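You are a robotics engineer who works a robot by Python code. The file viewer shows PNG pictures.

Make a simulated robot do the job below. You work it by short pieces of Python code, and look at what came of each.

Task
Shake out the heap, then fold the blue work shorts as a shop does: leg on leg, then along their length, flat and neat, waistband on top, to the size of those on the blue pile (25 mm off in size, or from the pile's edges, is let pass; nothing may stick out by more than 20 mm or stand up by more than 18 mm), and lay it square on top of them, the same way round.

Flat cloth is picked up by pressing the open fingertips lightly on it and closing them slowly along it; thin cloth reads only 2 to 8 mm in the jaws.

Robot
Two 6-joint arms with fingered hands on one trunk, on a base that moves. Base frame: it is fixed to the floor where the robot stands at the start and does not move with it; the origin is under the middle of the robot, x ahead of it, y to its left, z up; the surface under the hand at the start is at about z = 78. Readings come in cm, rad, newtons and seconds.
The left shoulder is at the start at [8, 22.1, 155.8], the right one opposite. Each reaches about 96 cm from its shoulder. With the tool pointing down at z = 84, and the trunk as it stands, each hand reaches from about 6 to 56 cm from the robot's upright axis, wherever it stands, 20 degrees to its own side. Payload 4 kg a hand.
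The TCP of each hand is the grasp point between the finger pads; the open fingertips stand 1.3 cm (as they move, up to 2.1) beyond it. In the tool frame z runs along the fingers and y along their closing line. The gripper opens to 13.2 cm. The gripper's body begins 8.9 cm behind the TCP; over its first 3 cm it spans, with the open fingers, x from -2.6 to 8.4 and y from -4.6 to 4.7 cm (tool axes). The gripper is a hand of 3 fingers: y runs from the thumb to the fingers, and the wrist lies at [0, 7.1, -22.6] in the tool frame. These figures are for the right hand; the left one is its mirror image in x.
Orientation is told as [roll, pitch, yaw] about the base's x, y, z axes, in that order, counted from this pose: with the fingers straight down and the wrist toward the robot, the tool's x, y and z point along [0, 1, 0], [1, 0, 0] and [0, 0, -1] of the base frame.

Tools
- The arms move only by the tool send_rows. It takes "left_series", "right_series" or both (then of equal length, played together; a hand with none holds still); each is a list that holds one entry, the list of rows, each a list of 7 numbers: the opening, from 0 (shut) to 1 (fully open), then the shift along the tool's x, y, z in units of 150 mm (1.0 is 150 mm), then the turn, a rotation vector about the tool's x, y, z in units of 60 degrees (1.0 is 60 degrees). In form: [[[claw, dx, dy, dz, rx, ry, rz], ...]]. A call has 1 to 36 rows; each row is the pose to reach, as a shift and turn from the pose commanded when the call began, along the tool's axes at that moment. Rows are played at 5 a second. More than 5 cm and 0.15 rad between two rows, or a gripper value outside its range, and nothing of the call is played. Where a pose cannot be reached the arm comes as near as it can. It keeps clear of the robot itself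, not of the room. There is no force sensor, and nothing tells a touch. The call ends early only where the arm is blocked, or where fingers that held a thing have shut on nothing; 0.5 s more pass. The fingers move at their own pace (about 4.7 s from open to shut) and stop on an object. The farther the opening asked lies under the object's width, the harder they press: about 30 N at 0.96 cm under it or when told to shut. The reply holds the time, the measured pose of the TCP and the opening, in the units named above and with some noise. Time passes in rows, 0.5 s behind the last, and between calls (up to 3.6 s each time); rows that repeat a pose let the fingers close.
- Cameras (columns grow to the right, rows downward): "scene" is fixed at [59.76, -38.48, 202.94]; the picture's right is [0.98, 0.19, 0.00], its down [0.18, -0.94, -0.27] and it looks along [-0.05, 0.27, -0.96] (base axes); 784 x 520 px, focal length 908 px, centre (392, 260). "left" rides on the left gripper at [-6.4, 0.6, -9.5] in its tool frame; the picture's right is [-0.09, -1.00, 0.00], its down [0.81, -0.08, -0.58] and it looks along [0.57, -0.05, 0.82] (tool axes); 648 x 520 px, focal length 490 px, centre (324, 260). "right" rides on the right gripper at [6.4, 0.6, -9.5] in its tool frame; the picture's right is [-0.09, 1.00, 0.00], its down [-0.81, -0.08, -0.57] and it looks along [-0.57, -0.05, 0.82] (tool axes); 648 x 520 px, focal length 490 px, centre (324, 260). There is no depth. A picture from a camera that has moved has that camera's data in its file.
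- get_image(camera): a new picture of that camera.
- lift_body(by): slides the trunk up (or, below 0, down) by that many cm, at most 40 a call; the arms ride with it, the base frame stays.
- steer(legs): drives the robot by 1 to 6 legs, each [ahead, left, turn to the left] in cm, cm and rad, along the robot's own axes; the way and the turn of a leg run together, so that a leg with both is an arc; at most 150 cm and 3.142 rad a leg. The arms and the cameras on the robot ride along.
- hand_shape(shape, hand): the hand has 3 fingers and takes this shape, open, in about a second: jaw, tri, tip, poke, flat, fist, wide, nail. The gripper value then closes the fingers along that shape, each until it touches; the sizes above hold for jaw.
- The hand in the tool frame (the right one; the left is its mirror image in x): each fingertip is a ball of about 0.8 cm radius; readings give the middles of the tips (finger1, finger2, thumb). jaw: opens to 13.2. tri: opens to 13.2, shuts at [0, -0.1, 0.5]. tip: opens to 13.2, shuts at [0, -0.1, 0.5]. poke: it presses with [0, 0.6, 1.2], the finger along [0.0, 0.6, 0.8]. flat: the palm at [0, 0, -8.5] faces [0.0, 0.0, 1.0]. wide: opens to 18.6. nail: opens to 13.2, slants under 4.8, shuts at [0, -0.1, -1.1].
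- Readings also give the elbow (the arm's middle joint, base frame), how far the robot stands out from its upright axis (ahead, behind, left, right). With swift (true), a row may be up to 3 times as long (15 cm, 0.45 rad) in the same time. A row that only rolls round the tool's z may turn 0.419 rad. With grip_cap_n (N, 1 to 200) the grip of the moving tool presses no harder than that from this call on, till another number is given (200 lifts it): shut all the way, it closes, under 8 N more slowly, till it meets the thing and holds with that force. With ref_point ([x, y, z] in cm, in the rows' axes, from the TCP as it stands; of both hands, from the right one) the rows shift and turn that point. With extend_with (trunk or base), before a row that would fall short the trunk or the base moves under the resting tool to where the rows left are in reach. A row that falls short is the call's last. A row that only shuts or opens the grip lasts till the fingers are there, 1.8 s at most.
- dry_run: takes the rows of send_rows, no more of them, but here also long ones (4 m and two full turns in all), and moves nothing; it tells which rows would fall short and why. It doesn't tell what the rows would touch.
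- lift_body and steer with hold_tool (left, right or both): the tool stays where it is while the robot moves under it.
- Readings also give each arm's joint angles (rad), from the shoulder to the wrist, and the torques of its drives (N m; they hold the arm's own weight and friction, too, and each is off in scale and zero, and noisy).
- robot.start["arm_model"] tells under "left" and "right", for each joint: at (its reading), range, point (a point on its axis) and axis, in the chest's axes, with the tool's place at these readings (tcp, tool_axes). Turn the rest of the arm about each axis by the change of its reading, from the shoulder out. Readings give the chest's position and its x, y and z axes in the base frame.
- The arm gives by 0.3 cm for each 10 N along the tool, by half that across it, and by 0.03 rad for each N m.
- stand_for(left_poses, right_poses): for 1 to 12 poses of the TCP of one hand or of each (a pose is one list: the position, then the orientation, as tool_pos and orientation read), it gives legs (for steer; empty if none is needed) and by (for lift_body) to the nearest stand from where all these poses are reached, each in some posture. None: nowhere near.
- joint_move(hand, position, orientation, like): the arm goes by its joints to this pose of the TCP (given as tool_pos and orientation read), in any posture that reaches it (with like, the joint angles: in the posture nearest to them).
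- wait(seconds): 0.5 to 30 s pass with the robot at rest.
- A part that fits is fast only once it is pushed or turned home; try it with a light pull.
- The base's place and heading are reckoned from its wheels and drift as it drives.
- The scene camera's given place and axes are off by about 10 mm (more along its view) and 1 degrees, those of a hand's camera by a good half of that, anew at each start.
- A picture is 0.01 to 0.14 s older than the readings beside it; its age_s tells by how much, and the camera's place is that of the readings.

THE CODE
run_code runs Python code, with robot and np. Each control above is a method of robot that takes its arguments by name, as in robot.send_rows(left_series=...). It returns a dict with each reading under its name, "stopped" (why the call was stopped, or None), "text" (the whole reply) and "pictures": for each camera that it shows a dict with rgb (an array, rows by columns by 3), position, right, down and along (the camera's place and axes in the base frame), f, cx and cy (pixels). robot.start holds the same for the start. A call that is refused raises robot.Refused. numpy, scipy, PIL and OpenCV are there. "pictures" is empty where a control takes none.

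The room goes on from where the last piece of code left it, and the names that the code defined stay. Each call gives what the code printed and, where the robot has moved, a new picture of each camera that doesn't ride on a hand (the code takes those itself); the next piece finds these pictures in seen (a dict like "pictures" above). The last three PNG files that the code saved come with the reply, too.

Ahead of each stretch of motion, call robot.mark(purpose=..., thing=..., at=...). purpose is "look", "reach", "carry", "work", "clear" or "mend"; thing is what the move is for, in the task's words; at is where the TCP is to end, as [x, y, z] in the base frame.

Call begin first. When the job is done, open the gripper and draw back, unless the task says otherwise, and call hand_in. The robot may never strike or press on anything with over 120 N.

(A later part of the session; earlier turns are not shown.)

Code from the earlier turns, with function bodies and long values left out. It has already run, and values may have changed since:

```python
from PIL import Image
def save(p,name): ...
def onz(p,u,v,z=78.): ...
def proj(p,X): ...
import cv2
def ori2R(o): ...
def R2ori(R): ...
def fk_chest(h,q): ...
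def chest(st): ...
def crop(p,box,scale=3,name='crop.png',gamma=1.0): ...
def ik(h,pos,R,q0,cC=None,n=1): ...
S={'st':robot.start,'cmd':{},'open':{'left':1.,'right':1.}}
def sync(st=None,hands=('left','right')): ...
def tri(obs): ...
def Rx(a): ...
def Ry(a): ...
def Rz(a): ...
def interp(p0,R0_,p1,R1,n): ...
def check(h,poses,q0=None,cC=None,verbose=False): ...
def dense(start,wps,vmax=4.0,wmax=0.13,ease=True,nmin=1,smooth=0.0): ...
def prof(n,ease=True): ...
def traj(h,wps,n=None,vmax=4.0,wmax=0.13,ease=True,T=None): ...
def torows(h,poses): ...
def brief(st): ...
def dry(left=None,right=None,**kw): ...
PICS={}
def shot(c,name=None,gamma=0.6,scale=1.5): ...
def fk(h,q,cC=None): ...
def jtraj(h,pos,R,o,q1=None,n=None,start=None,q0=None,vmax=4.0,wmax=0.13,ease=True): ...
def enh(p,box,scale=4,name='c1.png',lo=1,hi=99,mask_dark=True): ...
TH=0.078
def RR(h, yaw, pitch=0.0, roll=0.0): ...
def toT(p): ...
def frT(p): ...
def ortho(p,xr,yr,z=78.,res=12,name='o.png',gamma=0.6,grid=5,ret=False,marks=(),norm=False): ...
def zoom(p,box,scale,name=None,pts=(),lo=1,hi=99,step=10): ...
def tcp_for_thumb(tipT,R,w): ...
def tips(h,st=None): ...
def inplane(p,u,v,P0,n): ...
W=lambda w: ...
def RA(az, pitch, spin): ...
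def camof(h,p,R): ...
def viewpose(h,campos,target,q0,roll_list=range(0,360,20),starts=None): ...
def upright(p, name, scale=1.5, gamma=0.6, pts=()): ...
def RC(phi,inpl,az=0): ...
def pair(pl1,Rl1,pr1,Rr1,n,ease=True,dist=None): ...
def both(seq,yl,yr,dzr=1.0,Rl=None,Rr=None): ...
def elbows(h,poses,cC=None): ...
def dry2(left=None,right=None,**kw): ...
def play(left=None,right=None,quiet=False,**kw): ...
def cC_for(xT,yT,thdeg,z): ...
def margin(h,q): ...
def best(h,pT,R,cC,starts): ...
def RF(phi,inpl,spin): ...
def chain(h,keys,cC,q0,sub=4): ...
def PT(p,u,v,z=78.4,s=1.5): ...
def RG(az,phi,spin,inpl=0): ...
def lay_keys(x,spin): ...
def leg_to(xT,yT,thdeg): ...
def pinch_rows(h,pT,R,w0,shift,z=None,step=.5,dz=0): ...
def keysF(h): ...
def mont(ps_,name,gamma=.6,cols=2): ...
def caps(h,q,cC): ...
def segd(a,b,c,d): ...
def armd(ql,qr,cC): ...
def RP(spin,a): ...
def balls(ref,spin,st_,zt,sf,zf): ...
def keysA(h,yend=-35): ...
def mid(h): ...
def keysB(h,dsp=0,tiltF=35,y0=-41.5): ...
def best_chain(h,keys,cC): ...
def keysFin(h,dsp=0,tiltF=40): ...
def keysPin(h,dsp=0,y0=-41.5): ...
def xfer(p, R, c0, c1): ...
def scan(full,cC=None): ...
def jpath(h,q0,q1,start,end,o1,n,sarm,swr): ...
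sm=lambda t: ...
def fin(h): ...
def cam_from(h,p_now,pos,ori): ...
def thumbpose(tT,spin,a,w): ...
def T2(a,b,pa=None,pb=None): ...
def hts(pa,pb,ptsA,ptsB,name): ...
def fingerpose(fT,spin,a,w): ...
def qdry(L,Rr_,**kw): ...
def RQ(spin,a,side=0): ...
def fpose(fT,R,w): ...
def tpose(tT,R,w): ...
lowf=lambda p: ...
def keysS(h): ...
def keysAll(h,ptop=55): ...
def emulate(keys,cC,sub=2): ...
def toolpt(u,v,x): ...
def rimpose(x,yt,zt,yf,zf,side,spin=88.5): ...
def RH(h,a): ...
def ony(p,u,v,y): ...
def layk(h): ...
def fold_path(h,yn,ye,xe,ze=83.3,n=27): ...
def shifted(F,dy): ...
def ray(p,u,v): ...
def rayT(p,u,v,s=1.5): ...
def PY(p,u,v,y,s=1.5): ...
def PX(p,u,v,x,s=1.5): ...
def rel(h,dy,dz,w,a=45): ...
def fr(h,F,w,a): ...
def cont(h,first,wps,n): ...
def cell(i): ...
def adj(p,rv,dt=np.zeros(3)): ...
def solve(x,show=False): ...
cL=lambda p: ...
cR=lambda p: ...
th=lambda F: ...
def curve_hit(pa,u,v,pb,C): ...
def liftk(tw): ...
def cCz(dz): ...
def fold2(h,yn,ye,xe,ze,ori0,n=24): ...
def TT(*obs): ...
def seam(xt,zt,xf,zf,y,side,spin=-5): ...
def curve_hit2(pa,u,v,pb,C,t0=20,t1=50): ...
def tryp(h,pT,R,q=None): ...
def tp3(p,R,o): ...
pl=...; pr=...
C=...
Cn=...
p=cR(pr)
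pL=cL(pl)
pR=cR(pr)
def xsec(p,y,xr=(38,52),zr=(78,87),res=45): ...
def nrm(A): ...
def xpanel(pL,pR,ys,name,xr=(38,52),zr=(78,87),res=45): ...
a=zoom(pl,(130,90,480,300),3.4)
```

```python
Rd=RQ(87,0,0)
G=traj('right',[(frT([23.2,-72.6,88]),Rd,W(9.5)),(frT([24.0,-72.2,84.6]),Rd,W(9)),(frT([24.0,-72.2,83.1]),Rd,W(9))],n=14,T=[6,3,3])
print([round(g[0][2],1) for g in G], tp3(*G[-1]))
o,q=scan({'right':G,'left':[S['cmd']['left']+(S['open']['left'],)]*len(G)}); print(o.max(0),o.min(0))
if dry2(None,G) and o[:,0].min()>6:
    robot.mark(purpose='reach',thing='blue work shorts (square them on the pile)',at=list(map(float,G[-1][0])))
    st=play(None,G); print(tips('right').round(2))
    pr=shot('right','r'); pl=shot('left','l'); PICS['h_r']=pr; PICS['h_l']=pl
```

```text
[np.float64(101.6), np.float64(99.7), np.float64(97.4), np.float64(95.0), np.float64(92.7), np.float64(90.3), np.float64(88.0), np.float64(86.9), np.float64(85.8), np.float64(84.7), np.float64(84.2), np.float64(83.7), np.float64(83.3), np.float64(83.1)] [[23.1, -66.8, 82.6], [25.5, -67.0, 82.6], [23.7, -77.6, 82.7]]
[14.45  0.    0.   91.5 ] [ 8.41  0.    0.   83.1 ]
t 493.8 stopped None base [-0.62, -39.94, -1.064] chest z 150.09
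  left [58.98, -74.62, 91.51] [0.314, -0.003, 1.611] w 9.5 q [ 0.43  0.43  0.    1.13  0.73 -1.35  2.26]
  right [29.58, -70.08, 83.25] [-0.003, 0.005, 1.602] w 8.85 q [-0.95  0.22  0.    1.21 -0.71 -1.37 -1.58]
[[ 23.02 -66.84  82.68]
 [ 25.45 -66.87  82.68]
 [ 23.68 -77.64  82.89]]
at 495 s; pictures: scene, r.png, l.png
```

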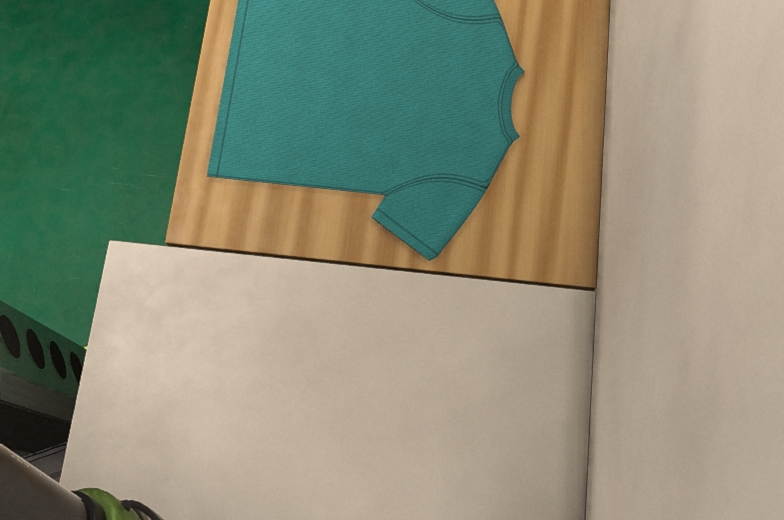

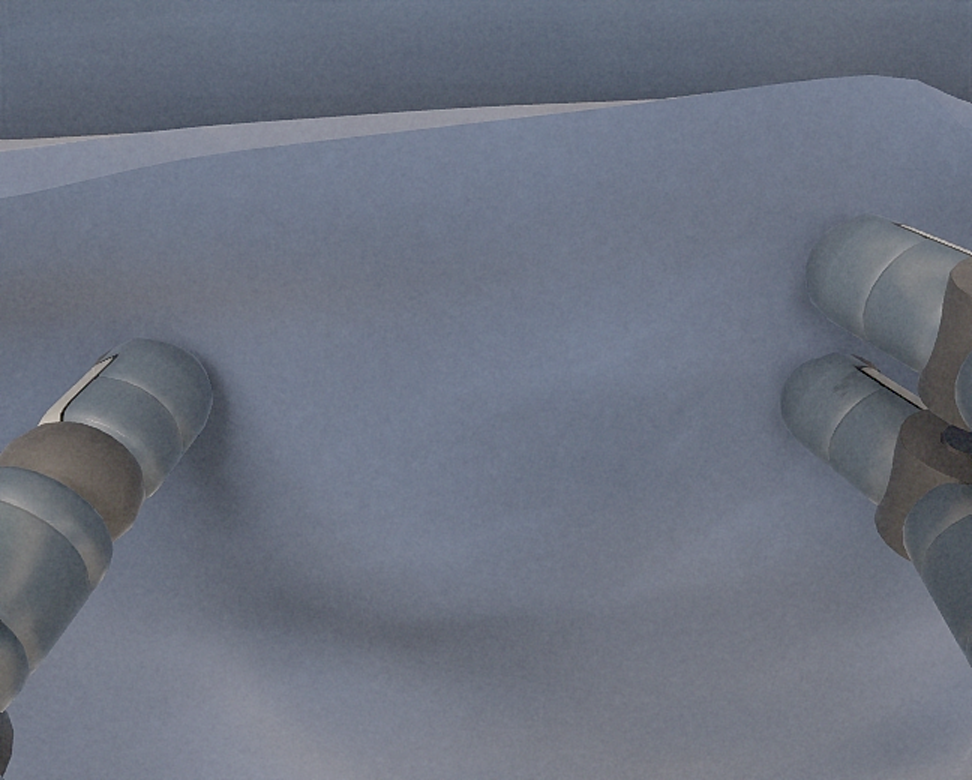

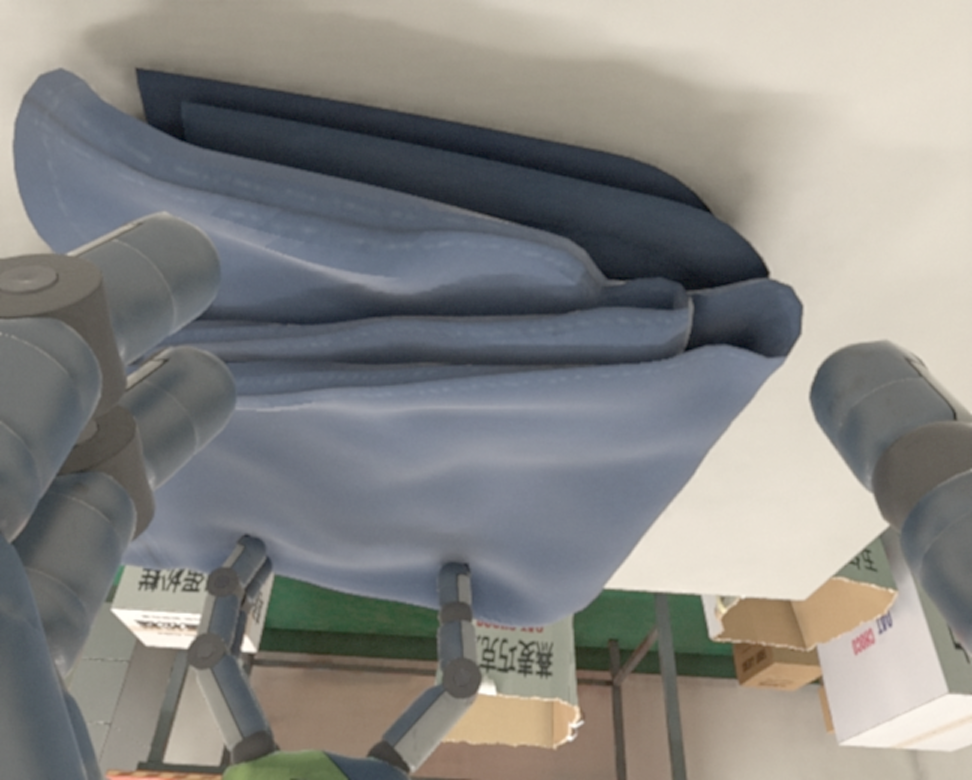

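```python
G=traj('right',[(frT([22.8,-72.2,83.05]),RQ(88.5,0,0),W(9))],n=6)
robot.mark(purpose='work',thing='blue work shorts (square them on the pile)',at=list(map(float,G[-1][0])))
st=play(None,G); print(tips('right').round(2))
pr=shot('right','r'); pl=shot('left','l')
A=PICS['h_l']['rgb'].astype(float).mean(2); B=pl['rgb'].astype(float).mean(2)
im=np.dstack([A,B,B]); im=(np.clip(im/160,0,1)**.7*255).astype(np.uint8)
Image.fromarray(cv2.resize(im[20:440,0:560],None,fx=2,fy=2,interpolation=cv2.INTER_CUBIC)).save('d.png')
for nm,pp in (('before',PICS['h_r']),('after',pr)):
    p=cR(pp); g=cv2.GaussianBlur(pp['rgb'].astype(np.float32),(0,0),1).mean(2); out=[]
    for u in (20,150,300,450,580):
        d=np.diff(g[20:140,u]); v=20+np.argmax(d)+1; out.append(PT(p,u,v,82.7,1).round(2).tolist()[:2])
    print(nm,out)
```

```text
t 496.1 stopped None base [-0.62, -39.94, -1.064] chest z 150.09
  left [58.99, -74.63, 91.5] [0.314, -0.003, 1.611] w 9.5 q [ 0.43  0.42  0.    1.13  0.73 -1.35  2.26]
  right [28.49, -70.2, 83.18] [-0.005, 0.005, 1.62] w 9.07 q [-0.94  0.19  0.    1.25 -0.71 -1.36 -1.61]
[[ 21.83 -66.9   82.61]
 [ 24.23 -66.75  82.54]
 [ 22.81 -77.7   82.79]]
before [[19.82, -78.02], [19.97, -75.35], [20.17, -72.36], [20.41, -69.45], [20.45, -67.01]]
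after [[19.3, -78.35], [19.48, -75.64], [19.76, -72.58], [19.82, -69.57], [20.05, -67.02]]
at 497 s; pictures: scene, r.png, l.png, d.png
```

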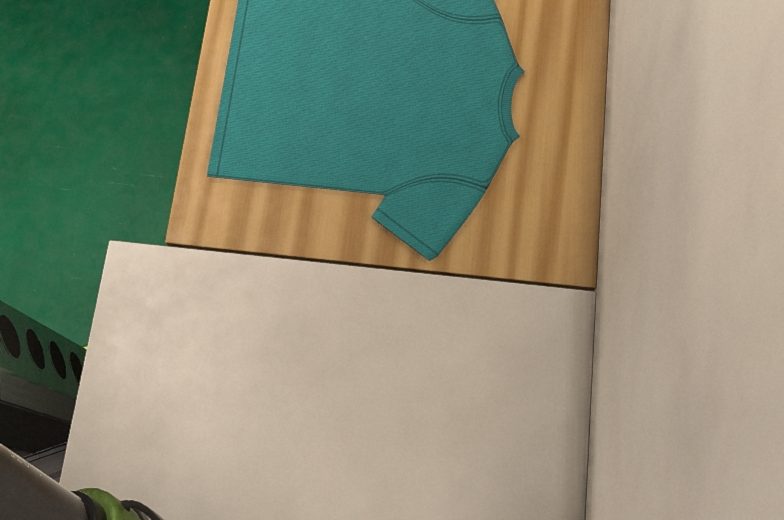

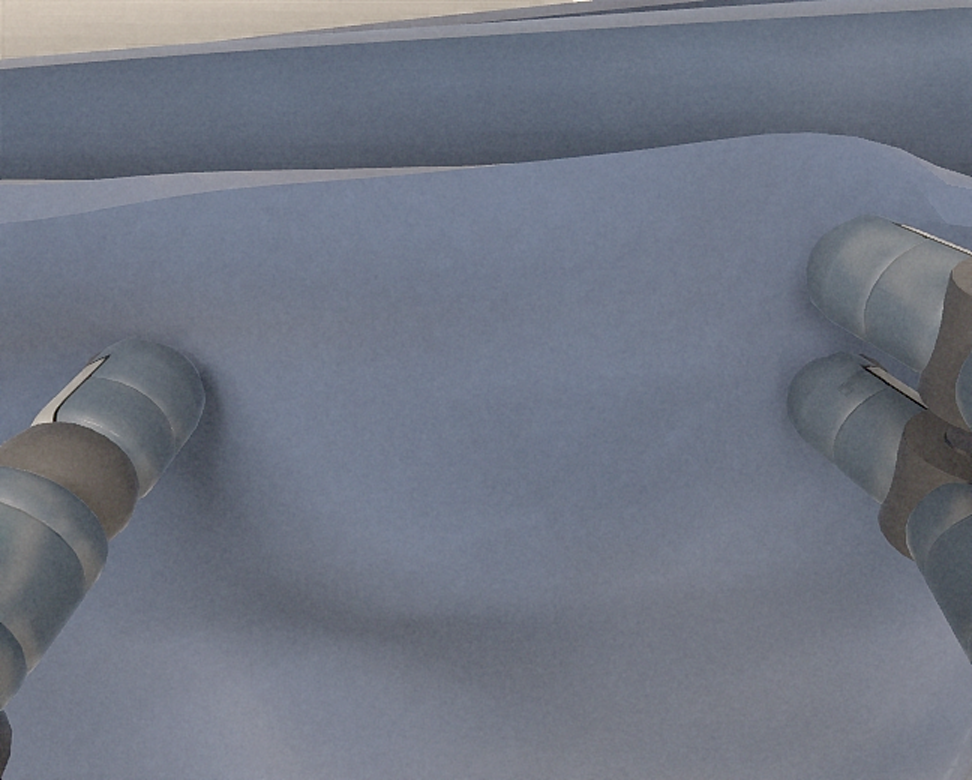

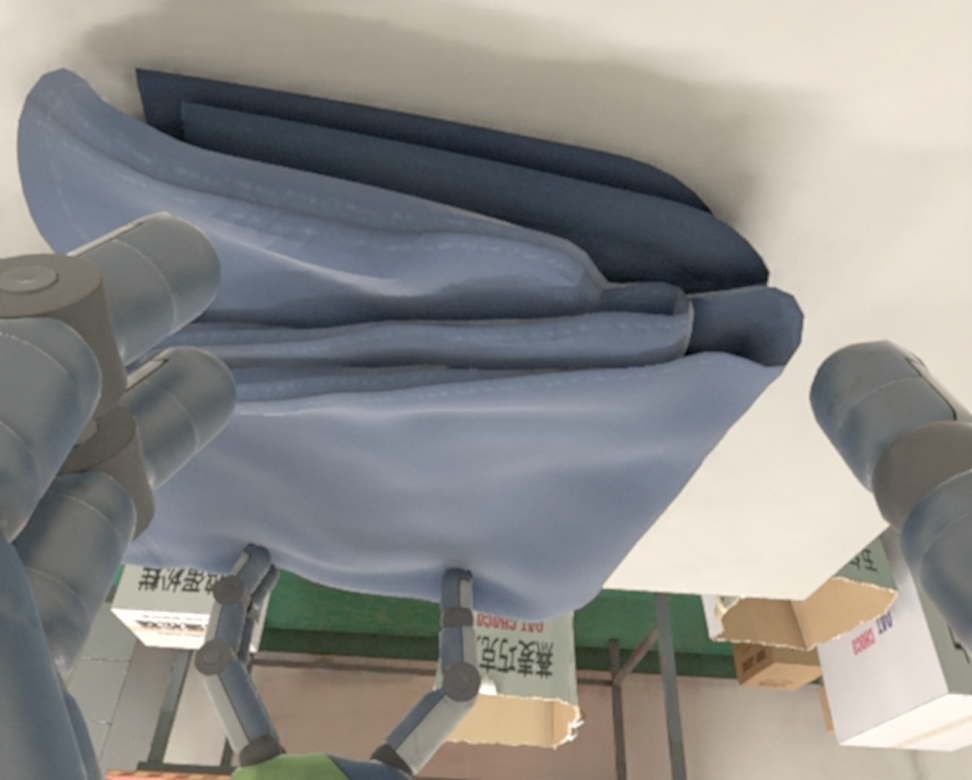

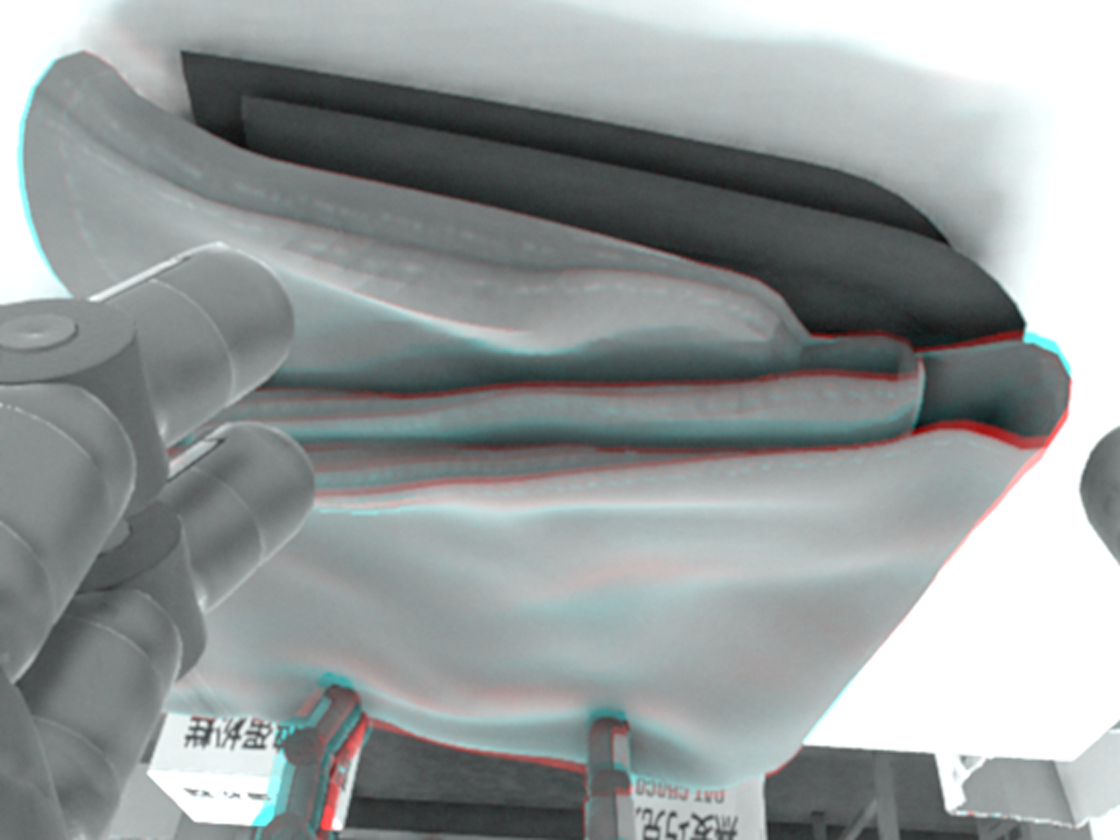

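```python
PICS['i_r']=pr; PICS['i_l']=pl
G=traj('right',[(frT([22.5,-72.2,82.9]),RQ(88.8,0,0),W(9)),(frT([21.5,-72.2,82.9]),RQ(90.5,0,0),W(9))],n=7)
st=play(None,G); print(tips('right').round(2))
pr=shot('right','r'); pl=shot('left','l')
def diffL(a,b,name='d.png'):
    A=a['rgb'].astype(float).mean(2); B=b['rgb'].astype(float).mean(2)
    im=np.dstack([A,B,B]); im=(np.clip(im/160,0,1)**.7*255).astype(np.uint8)
    Image.fromarray(cv2.resize(im[20:440,0:560],None,fx=2,fy=2,interpolation=cv2.INTER_CUBIC)).save(name)
diffL(PICS['h_l'],pl)
def nearedge(pp,v0=60,v1=200):
    p=cR(pp); g=cv2.GaussianBlur(pp['rgb'].astype(np.float32),(0,0),1).mean(2); out=[]
    for u in (20,150,300,450,520):
        d=np.diff(g[v0:v1,u]); v=v0+np.argmax(d)+1; out.append(PT(p,u,v,82.7,1).round(2).tolist()[:2])
    return out
print(nearedge(pr,100,200))
```

```text
t 498.7 stopped None base [-0.62, -39.94, -1.064] chest z 150.09
  left [58.98, -74.63, 91.5] [0.314, -0.003, 1.611] w 9.5 q [ 0.43  0.42  0.    1.13  0.73 -1.35  2.26]
  right [27.22, -70.29, 83.08] [-0.005, 0.0, 1.658] w 8.9 q [-0.93  0.14  0.    1.31 -0.7  -1.34 -1.66]
[[ 20.41 -66.99  82.56]
 [ 22.76 -66.9   82.58]
 [ 21.69 -77.58  82.74]]
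[[18.76, -78.63], [18.88, -75.88], [18.85, -72.73], [18.91, -69.67], [18.98, -68.27]]
at 499 s; pictures: scene, r.png, l.png, d.png
```

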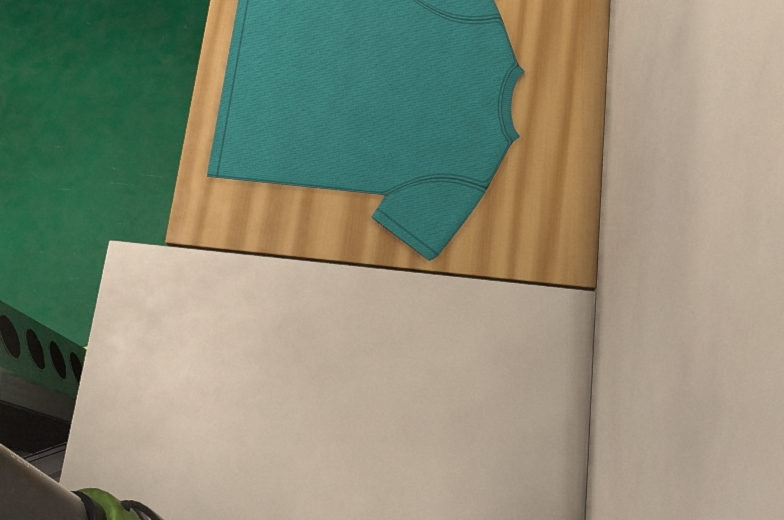

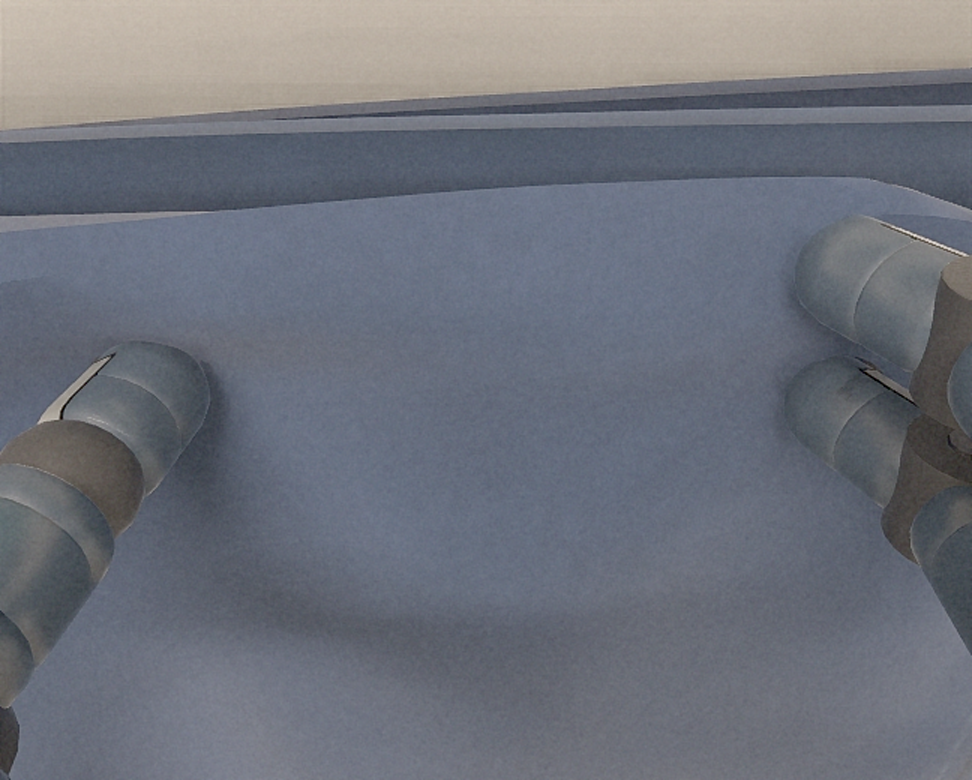

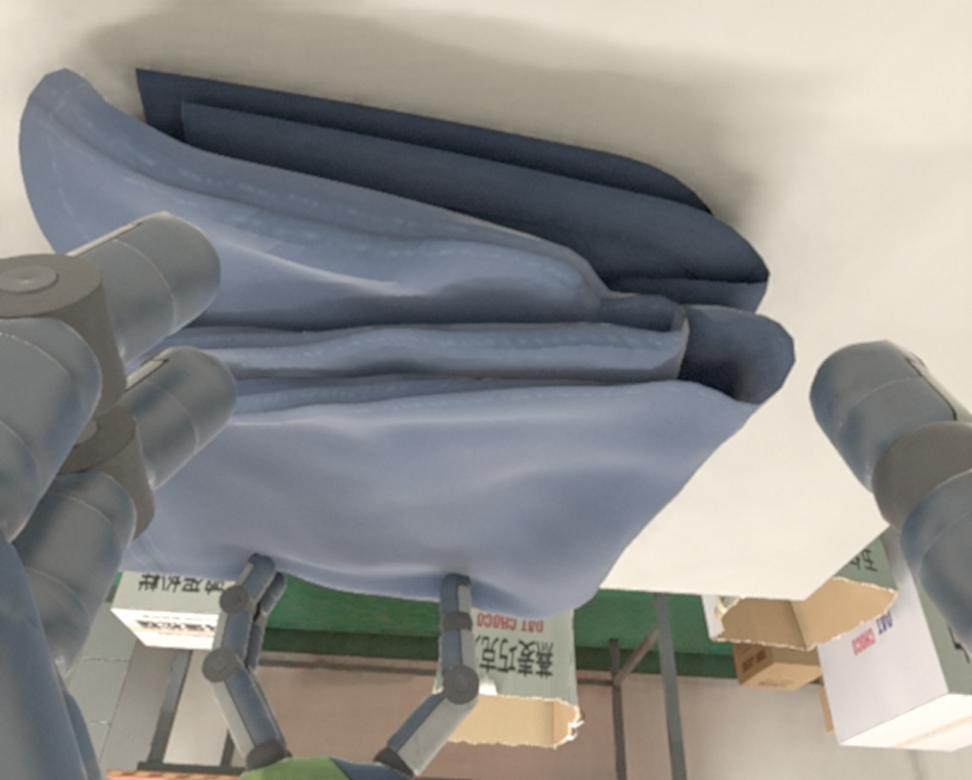

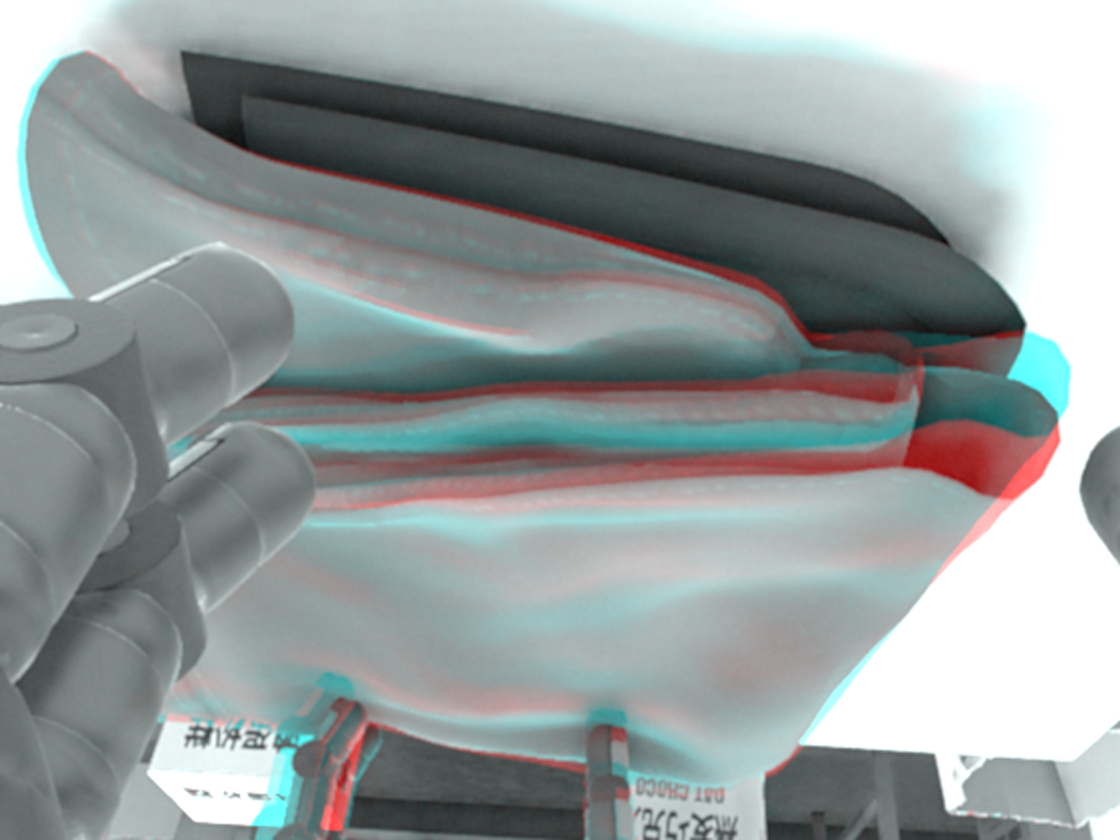

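```python
G=traj('right',[(frT([21.5,-72.2,86]),RQ(90.5,0,0),W(9)),(frT([18.5,-73,103.5]),RQ(88.5,0,0),1.0)],n=11,T=[3,7])
o,q=scan({'right':G,'left':[S['cmd']['left']+(S['open']['left'],)]*len(G)}); print(o.max(0),o.min(0))
if dry2(None,G) and o[:,0].min()>6:
    robot.mark(purpose='clear',thing='blue work shorts',at=list(map(float,G[-1][0])))
    st=play(None,G)
    pr=shot('right','r'); pl=shot('left','l'); PICS['j_r']=pr; PICS['j_l']=pl
    ortho(cR(pr),(14,54),(-94,-52),z=83,res=20,name='o.png')
```

```text
[11.42  0.    0.01 91.5 ] [ 9.63  0.    0.   83.34]
t 501.8 stopped None base [-0.62, -39.94, -1.064] chest z 150.09
  left [58.99, -74.63, 91.5] [0.314, -0.003, 1.611] w 9.5 q [ 0.43  0.43  0.    1.13  0.73 -1.35  2.26]
  right [24.08, -71.3, 103.51] [-0.002, 0.002, 1.623] w 13.15 q [-0.9   0.11  0.    1.95 -0.71 -1.81 -2.05]
at 502 s; pictures: scene, r.png, l.png, o.png
```

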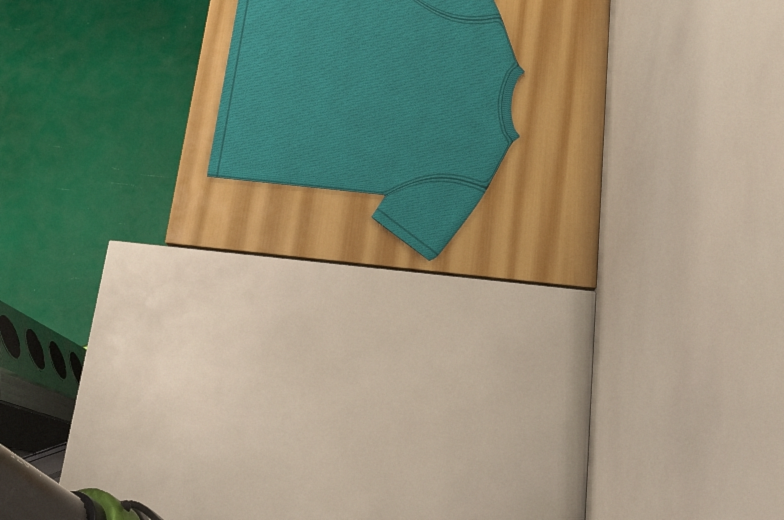

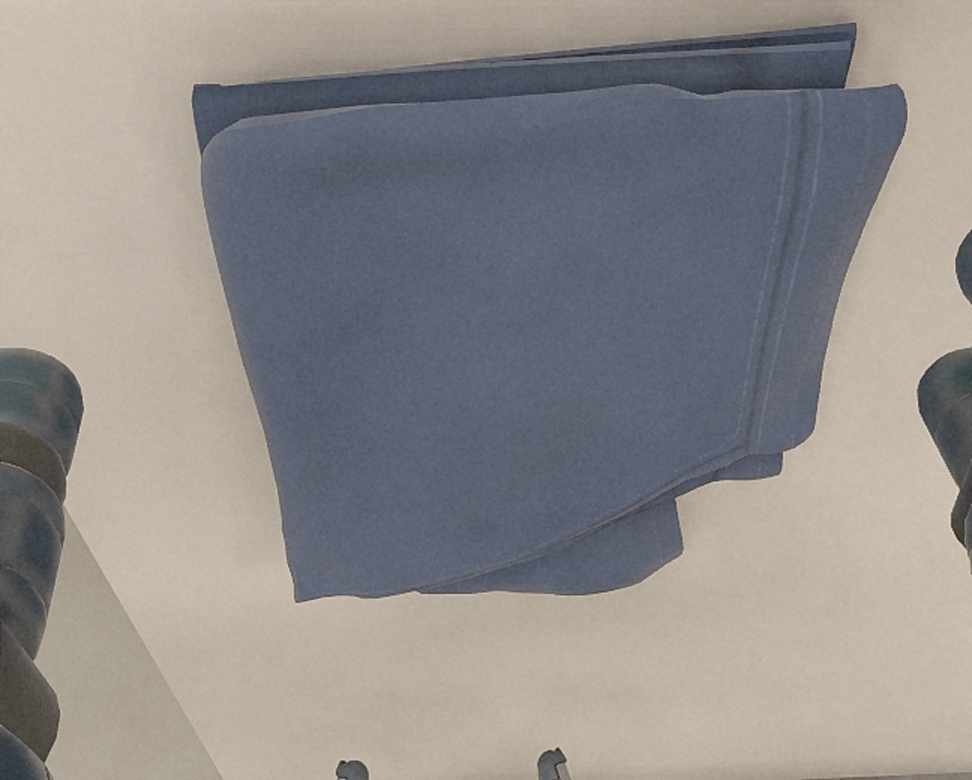

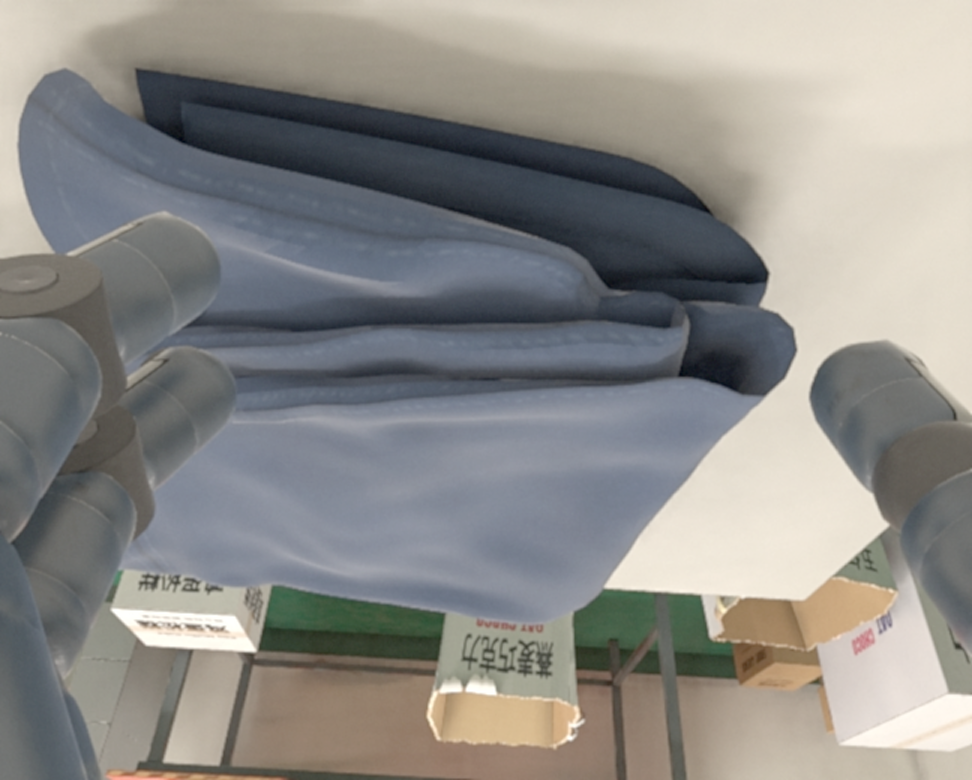

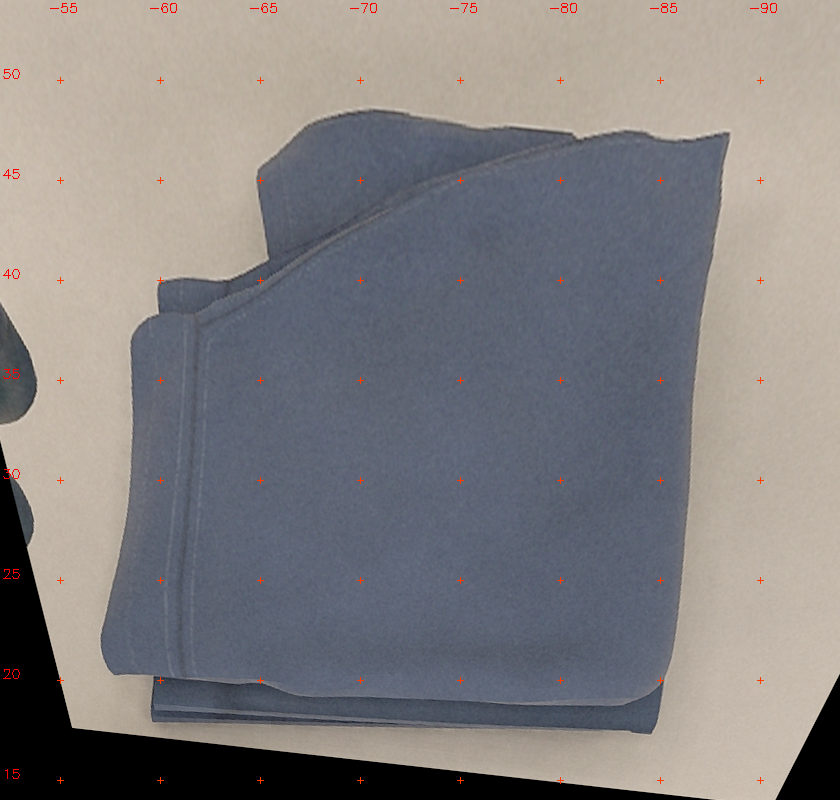

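```python
pL=cL(pl); pR=cR(pr)
# silhouette of cloth in right picture
def silR(p):
    a=cv2.GaussianBlur(p['rgb'].astype(np.float32),(0,0),.7); m=((a[...,2]-a[...,0])>0).astype(np.uint8)
    m[:, :70]=0; m[:,608:]=0; m[470:]=0
    n,lab,stt,_=cv2.connectedComponentsWithStats(m); k=1+np.argmax(stt[1:,4])
    c=max(cv2.findContours((lab==k).astype(np.uint8),cv2.RETR_EXTERNAL,cv2.CHAIN_APPROX_NONE)[0],key=len)[:,0].astype(float)+.5
    return c
c=silR(pr)
C=np.array([(283,530),(297,602),(320,597),(345,596),(365,598),(400,593),(440,584),(480,572),(520,557),(560,540),(600,521),(650,496),(700,470),(740,450)])/1.5
for u,v in [(795,345),(788,372),(762,396),(730,389),(690,377),(650,381),(560,386),(470,390),(400,398),(300,410),(245,413)]:
    print('outer',(u,v),curve_hit2(pL,u/1.5,v/1.5,pR,C,12,40))
Cn=np.array([(203,160),(210,138),(240,118),(300,111),(380,104),(460,100),(560,94),(655,84),(705,94),(790,89),(897,84)])/1.5
for u,v in [(575,610),(540,619),(480,617),(420,606),(350,596),(280,586),(215,584),(160,572)]:
    print('near',(u,v),curve_hit2(pL,u/1.5,v/1.5,pR,Cn,25,60))
print('pile near', [PT(pR,u,v,80.5).round(1).tolist() for u,v in [(192,86),(500,68),(853,42)]])
print('mine near', [PT(pR,u,v,83).round(1).tolist() for u,v in Cn*1.5])
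for z in (81.5,82.3):
    print('rim',z,[PT(pR,u,v,z).round(1).tolist() for u,v in [(897,84),(907,115),(870,210),(835,320),(815,430),(781,474)]])
print('nose',[PT(pR,u,v,83).round(1).tolist() for u,v in [(202,175),(225,290),(262,420),(283,520),(297,600)]])
print('hem corner',[PT(pL,64,69,z).round(1).tolist() for z in (78.3,79,80,81)],[PT(pL,19,150,z).round(1).tolist() for z in (80,81,82)])
print('pile corners',PT(pL,136,69,78.2).round(1),PT(pL,183,104,79.5).round(1),PT(pL,768,275,80).round(1))
xpanel(pL,pR,(-73,-77,-81,-85.5),'x.png')
zoom(pr,(180,330,470,410),4,'z.png')
```

```text
outer (795, 345) (0.1, array([ 45.5, -87.8,  83.8]))
outer (788, 372) (0.4, array([ 45.3, -87.5,  84.7]))
outer (762, 396) (0.2, array([ 43.6, -87.4,  84.4]))
outer (730, 389) (0.1, array([ 44.7, -85.9,  85. ]))
outer (690, 377) (0.2, array([ 44.9, -84.6,  84.9]))
outer (650, 381) (0.0, array([ 44.9, -83.4,  85.1]))
outer (560, 386) (0.4, array([ 44.5, -80.8,  85.2]))
outer (470, 390) (0.1, array([ 43.9, -78.1,  85.2]))
outer (400, 398) (0.1, array([ 43.2, -75.9,  85.1]))
outer (300, 410) (0.4, array([ 41.9, -72.5,  84.9]))
outer (245, 413) (0.4, array([ 41. , -70.4,  84.6]))
near (575, 610) (0.1, array([ 19.6, -84.8,  82.7]))
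near (540, 619) (0.2, array([ 18.7, -82.9,  83.1]))
near (480, 617) (0.5, array([ 18.7, -79.3,  83.2]))
near (420, 606) (0.7, array([ 19. , -75.6,  82.9]))
near (350, 596) (0.2, array([ 19.2, -71.5,  82.6]))
near (280, 586) (0.5, array([ 19.4, -67.2,  82.4]))
near (215, 584) (0.7, array([ 20. , -63.6,  82.7]))
near (160, 572) (0.3, array([ 20.2, -60.3,  82.3]))
pile near [[17.8, -85.6, 80.5], [18.5, -72.8, 80.5], [19.1, -58.5, 80.5]]
mine near [[20.2, -85.1, 83.0], [19.3, -84.6, 83.0], [18.7, -83.1, 83.0], [18.7, -80.7, 83.0], [18.8, -77.5, 83.0], [19.0, -74.4, 83.0], [19.2, -70.5, 83.0], [19.3, -66.9, 83.0], [19.8, -65.0, 83.0], [20.0, -61.7, 83.0], [20.3, -57.7, 83.0]]
rim 81.5 [[20.7, -56.9, 81.5], [22.0, -56.3, 81.5], [26.0, -57.1, 81.5], [31.5, -57.7, 81.5], [38.3, -57.8, 81.5], [41.2, -59.2, 81.5]]
rim 82.3 [[20.5, -57.3, 82.3], [21.7, -56.7, 82.3], [25.6, -57.5, 82.3], [31.0, -58.1, 82.3], [37.6, -58.1, 82.3], [40.5, -59.6, 82.3]]
nose [[20.8, -85.4, 83.0], [26.0, -86.1, 83.0], [33.4, -86.5, 83.0], [40.4, -87.3, 83.0], [47.1, -88.3, 83.0]]
hem corner [[49.5, -65.2, 78.3], [49.9, -65.7, 79.0], [50.5, -66.3, 80.0], [51.2, -67.0, 81.0]] [[47.7, -63.8, 80.0], [48.5, -64.6, 81.0], [49.3, -65.4, 82.0]]
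pile corners [ 49.6 -67.4  78.2] [ 49.4 -69.1  79.5] [ 44.7 -87.9  80. ]
at 502 s; pictures: x.png, z.png
```

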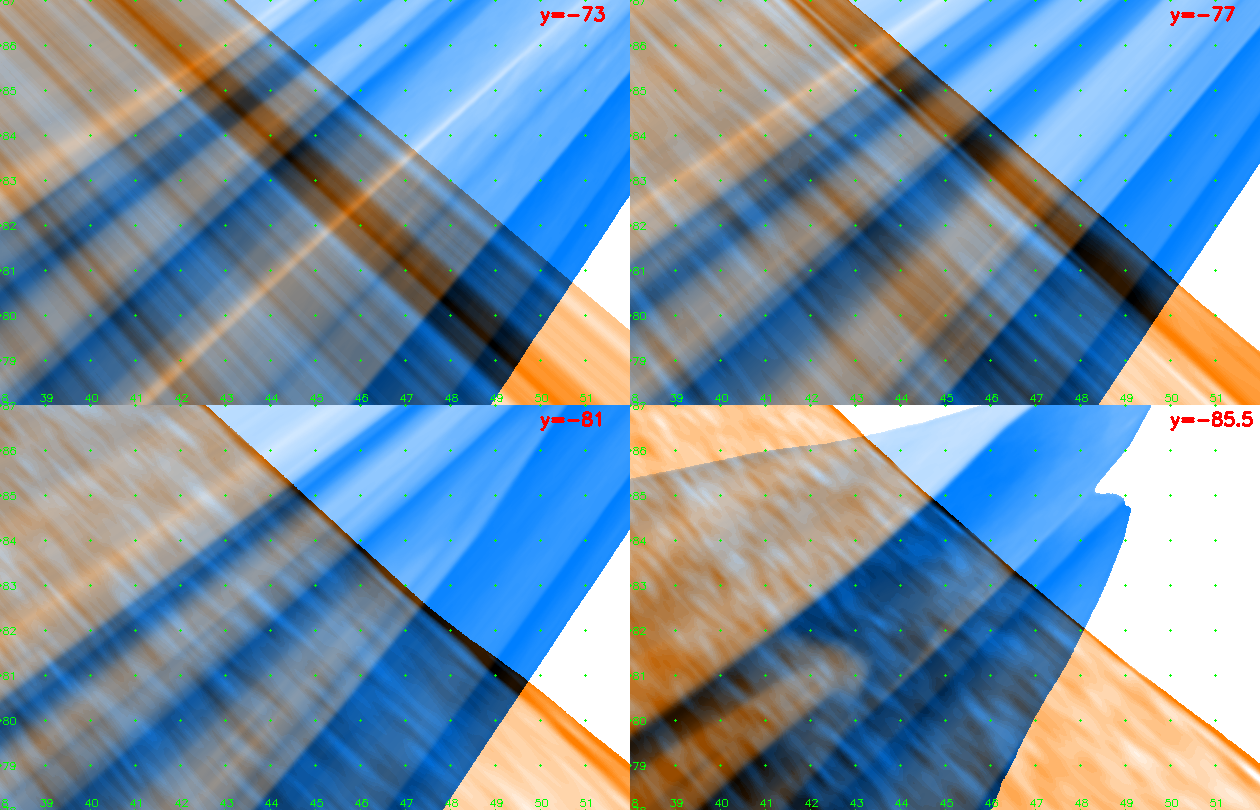

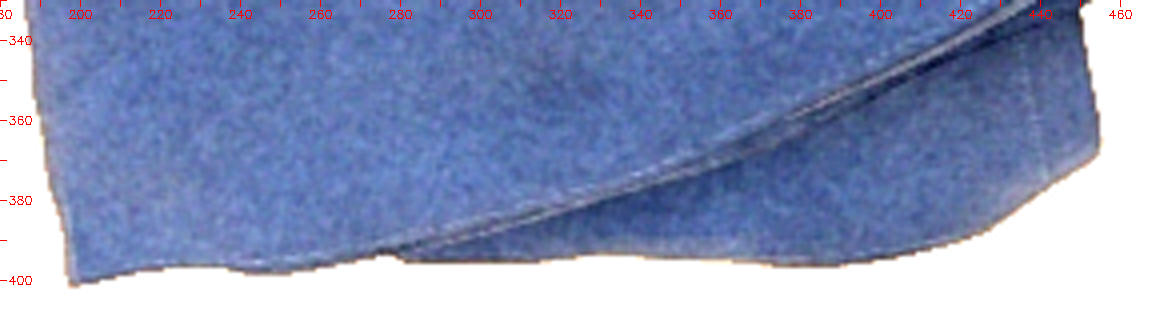

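```python
Rs=RQ(86,0,0)
F=traj('left',[(frT([43,-78.5,88.5]),RQ(86.5,0,4),W(6.5)),(frT([41.4,-78.3,85.6]),Rs,W(6)),(frT([41.4,-78.5,83.5]),Rs,W(6))],n=13,T=[5,3,4])
print(tp3(*F[-1]))
for pT in ([18.5,-73,103.5],[16.5,-74.5,103.5],[15.5,-75,103]):
    G=traj('right',[(frT(pT),RQ(88.5,0,0),1.0)],n=len(F))
    o,q=scan({'left':F,'right':G}); print(pT,o.max(0).round(2),o.min(0).round(2),q['right'].round(2))
```

```text
[[40.5, -74.6, 83.0], [42.9, -74.8, 83.0], [41.1, -82.4, 83.1]]
[18.5, -73, 103.5] [13.18  0.    0.05 91.25] [11.14  0.    0.   83.5 ] [-0.89  0.12  0.    1.94 -0.7  -1.81 -2.05]
[16.5, -74.5, 103.5] [15.1   0.    0.05 91.25] [11.22  0.    0.   83.5 ] [-0.84  0.08  0.    1.98 -0.68 -1.79 -2.09]
[15.5, -75, 103] [15.64  0.    0.05 91.25] [11.25  0.    0.   83.5 ] [-0.82  0.06  0.    2.   -0.68 -1.77 -2.1 ]
at 502 s; pictures: none, as the robot has not moved
```

```python
F=cont('left',F,[(frT([41.4,-80.0,83.45]),Rs,W(6))],6)
if dry2(F,None):
    robot.mark(purpose='work',thing='blue work shorts (smooth toward the fold)',at=list(map(float,F[-1][0])))
    st=play(F,None); print(tips('left').round(2), toT(np.array(st['left_tool_pos'])).round(2))
    pr=shot('right','r'); pl=shot('left','l')
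    def diffR(a,b,name='d.png'):
        A=a['rgb'].astype(float).mean(2); B=b['rgb'].astype(float).mean(2)
        im=np.dstack([A,B,B]); im=(np.clip(im/150,0,1)**.7*255).astype(np.uint8)
        Image.fromarray(cv2.resize(im[0:440,100:640],None,fx=2,fy=2,interpolation=cv2.INTER_CUBIC)).save(name)
    diffR(PICS['j_r'],pr)
```

```text
t 506.1 stopped None base [-0.62, -39.94, -1.064] chest z 150.09
  left [47.54, -76.38, 83.71] [0.0, -0.007, 1.578] w 6.16 q [ 0.13  0.11  0.    1.37  0.48 -0.95  2.33]
  right [24.02, -71.26, 103.51] [-0.002, 0.002, 1.623] w 13.15 q [-0.9   0.12  0.    1.95 -0.7  -1.81 -2.05]
[[ 42.89 -76.08  83.22]
 [ 40.51 -75.75  83.24]
 [ 41.18 -83.74  83.29]] [ 41.44 -79.85  83.71]
at 507 s; pictures: scene, r.png, l.png, d.png
```

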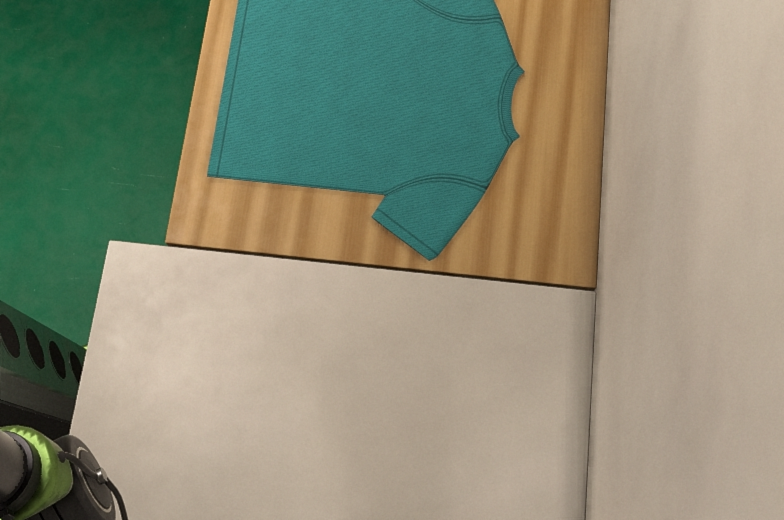

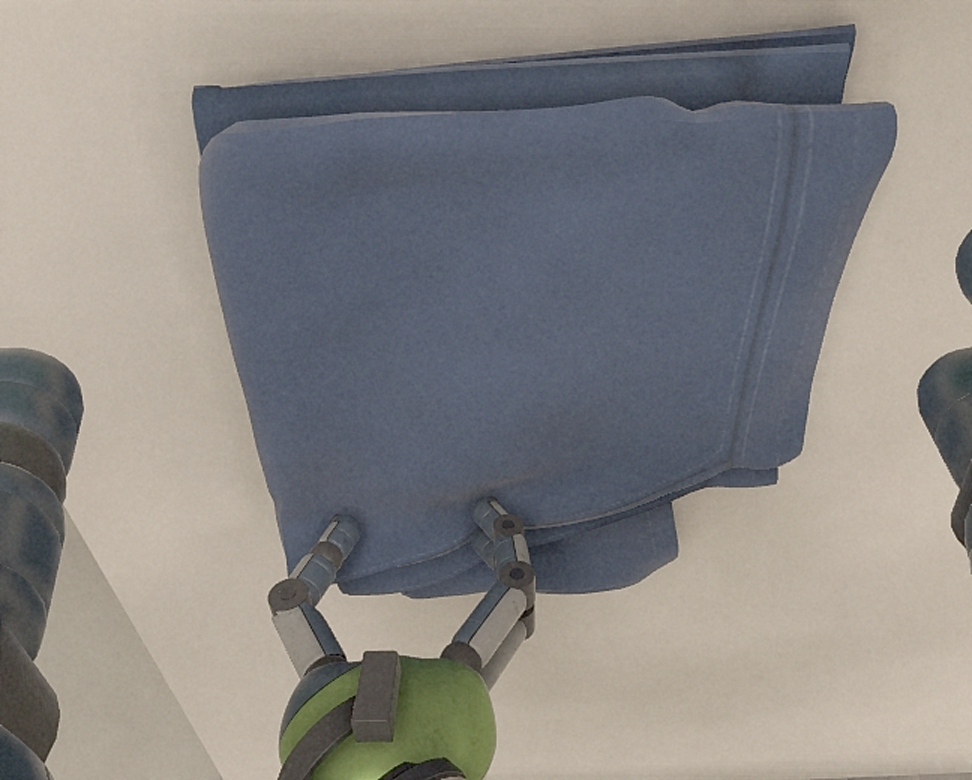

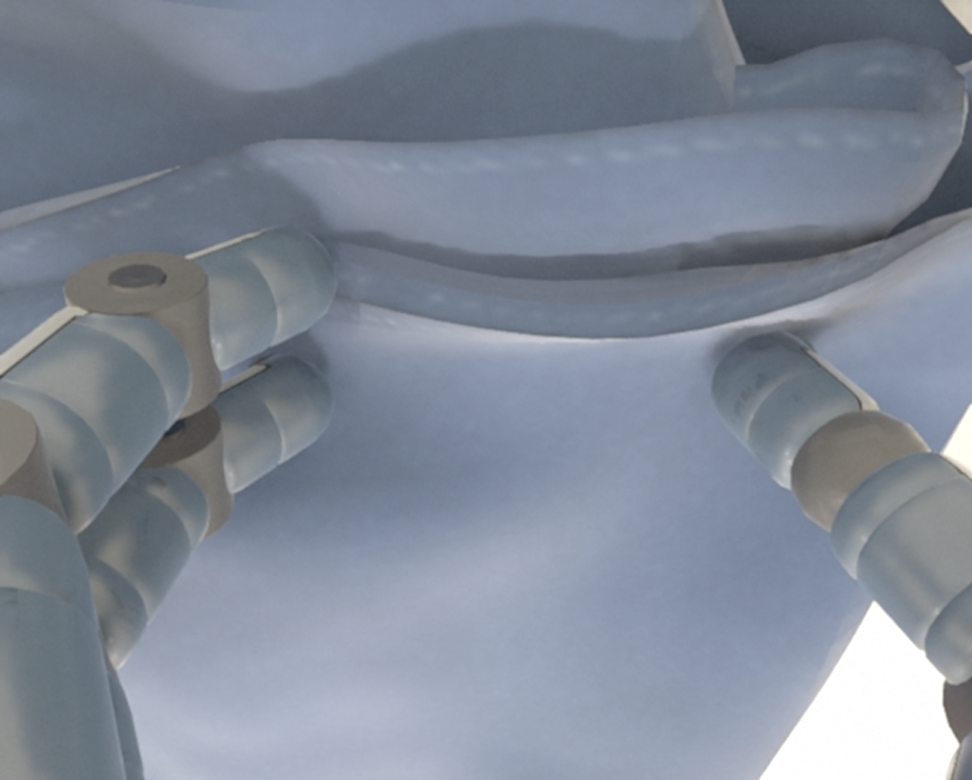

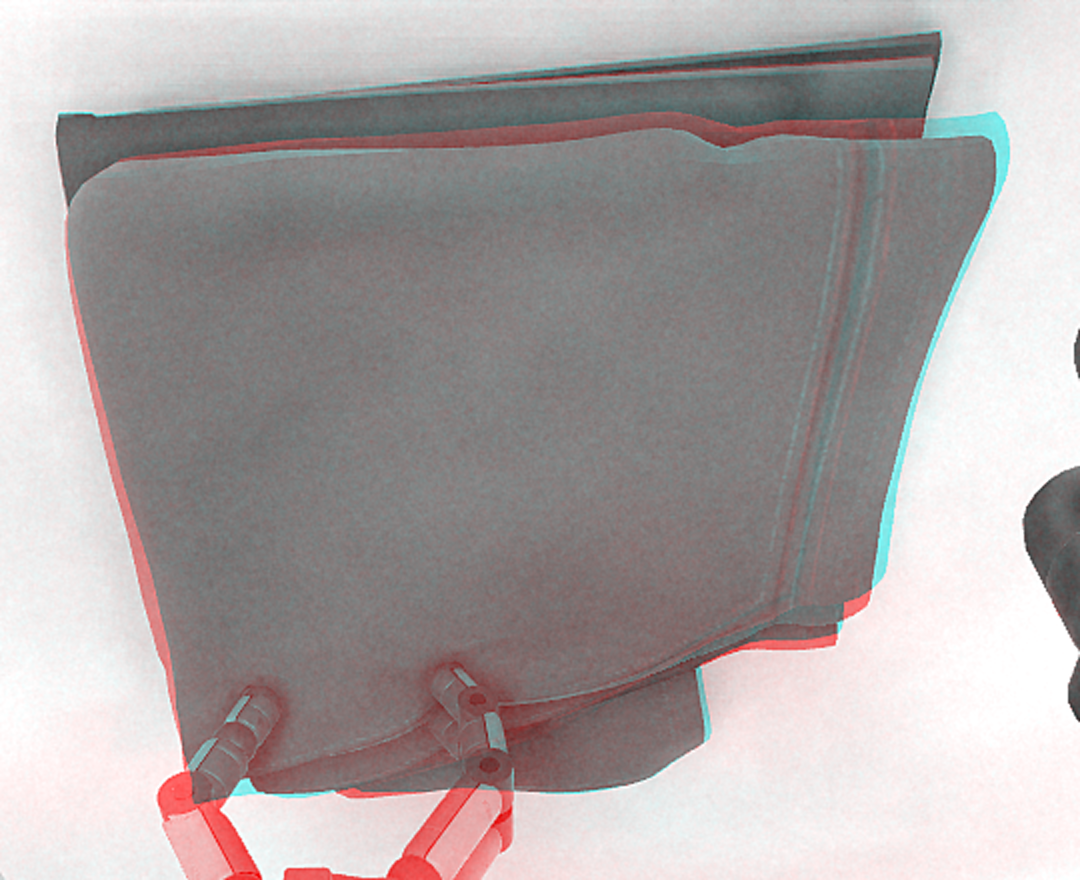

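```python
PICS['k_r']=pr; PICS['k_l']=pl
Rd=RQ(86,0,0)
G=traj('right',[(frT([22.8,-75.8,88]),Rd,W(6.5)),(frT([23.6,-76.2,84.6]),Rd,W(6)),(frT([23.6,-76.2,83.05]),Rd,W(6))],n=14,T=[6,3,3])
n0=len(G)
G=cont('right',G,[(frT([22.3,-78.8,82.95]),RQ(87.5,0,0),W(6))],9)
Fl=[S['cmd']['left']+(S['open']['left'],)]*n0
F=cont('left',Fl,[(frT([41.3,-80.8,83.5]),Rs,W(6))],9)
print(tp3(*G[n0-1]),tp3(*G[-1]))
o,q=scan({'right':G,'left':F}); print(o.max(0),o.min(0))
if dry2(F,G) and o[:,0].min()>5:
    robot.mark(purpose='work',thing='blue work shorts (smooth toward the fold)',at=list(map(float,G[-1][0])))
    st=play(F,G); print(tips('right').round(2),tips('left').round(2))
    pr=shot('right','r'); pl=shot('left','l')
```

```text
[[22.7, -72.3, 82.6], [25.1, -72.5, 82.6], [23.3, -80.1, 82.6]] [[21.3, -75.0, 82.4], [23.7, -75.1, 82.4], [22.1, -82.7, 82.5]]
[11.75  0.    0.01 83.45] [ 3.3   0.    0.   82.95]
at 510 s; pictures: scene
```

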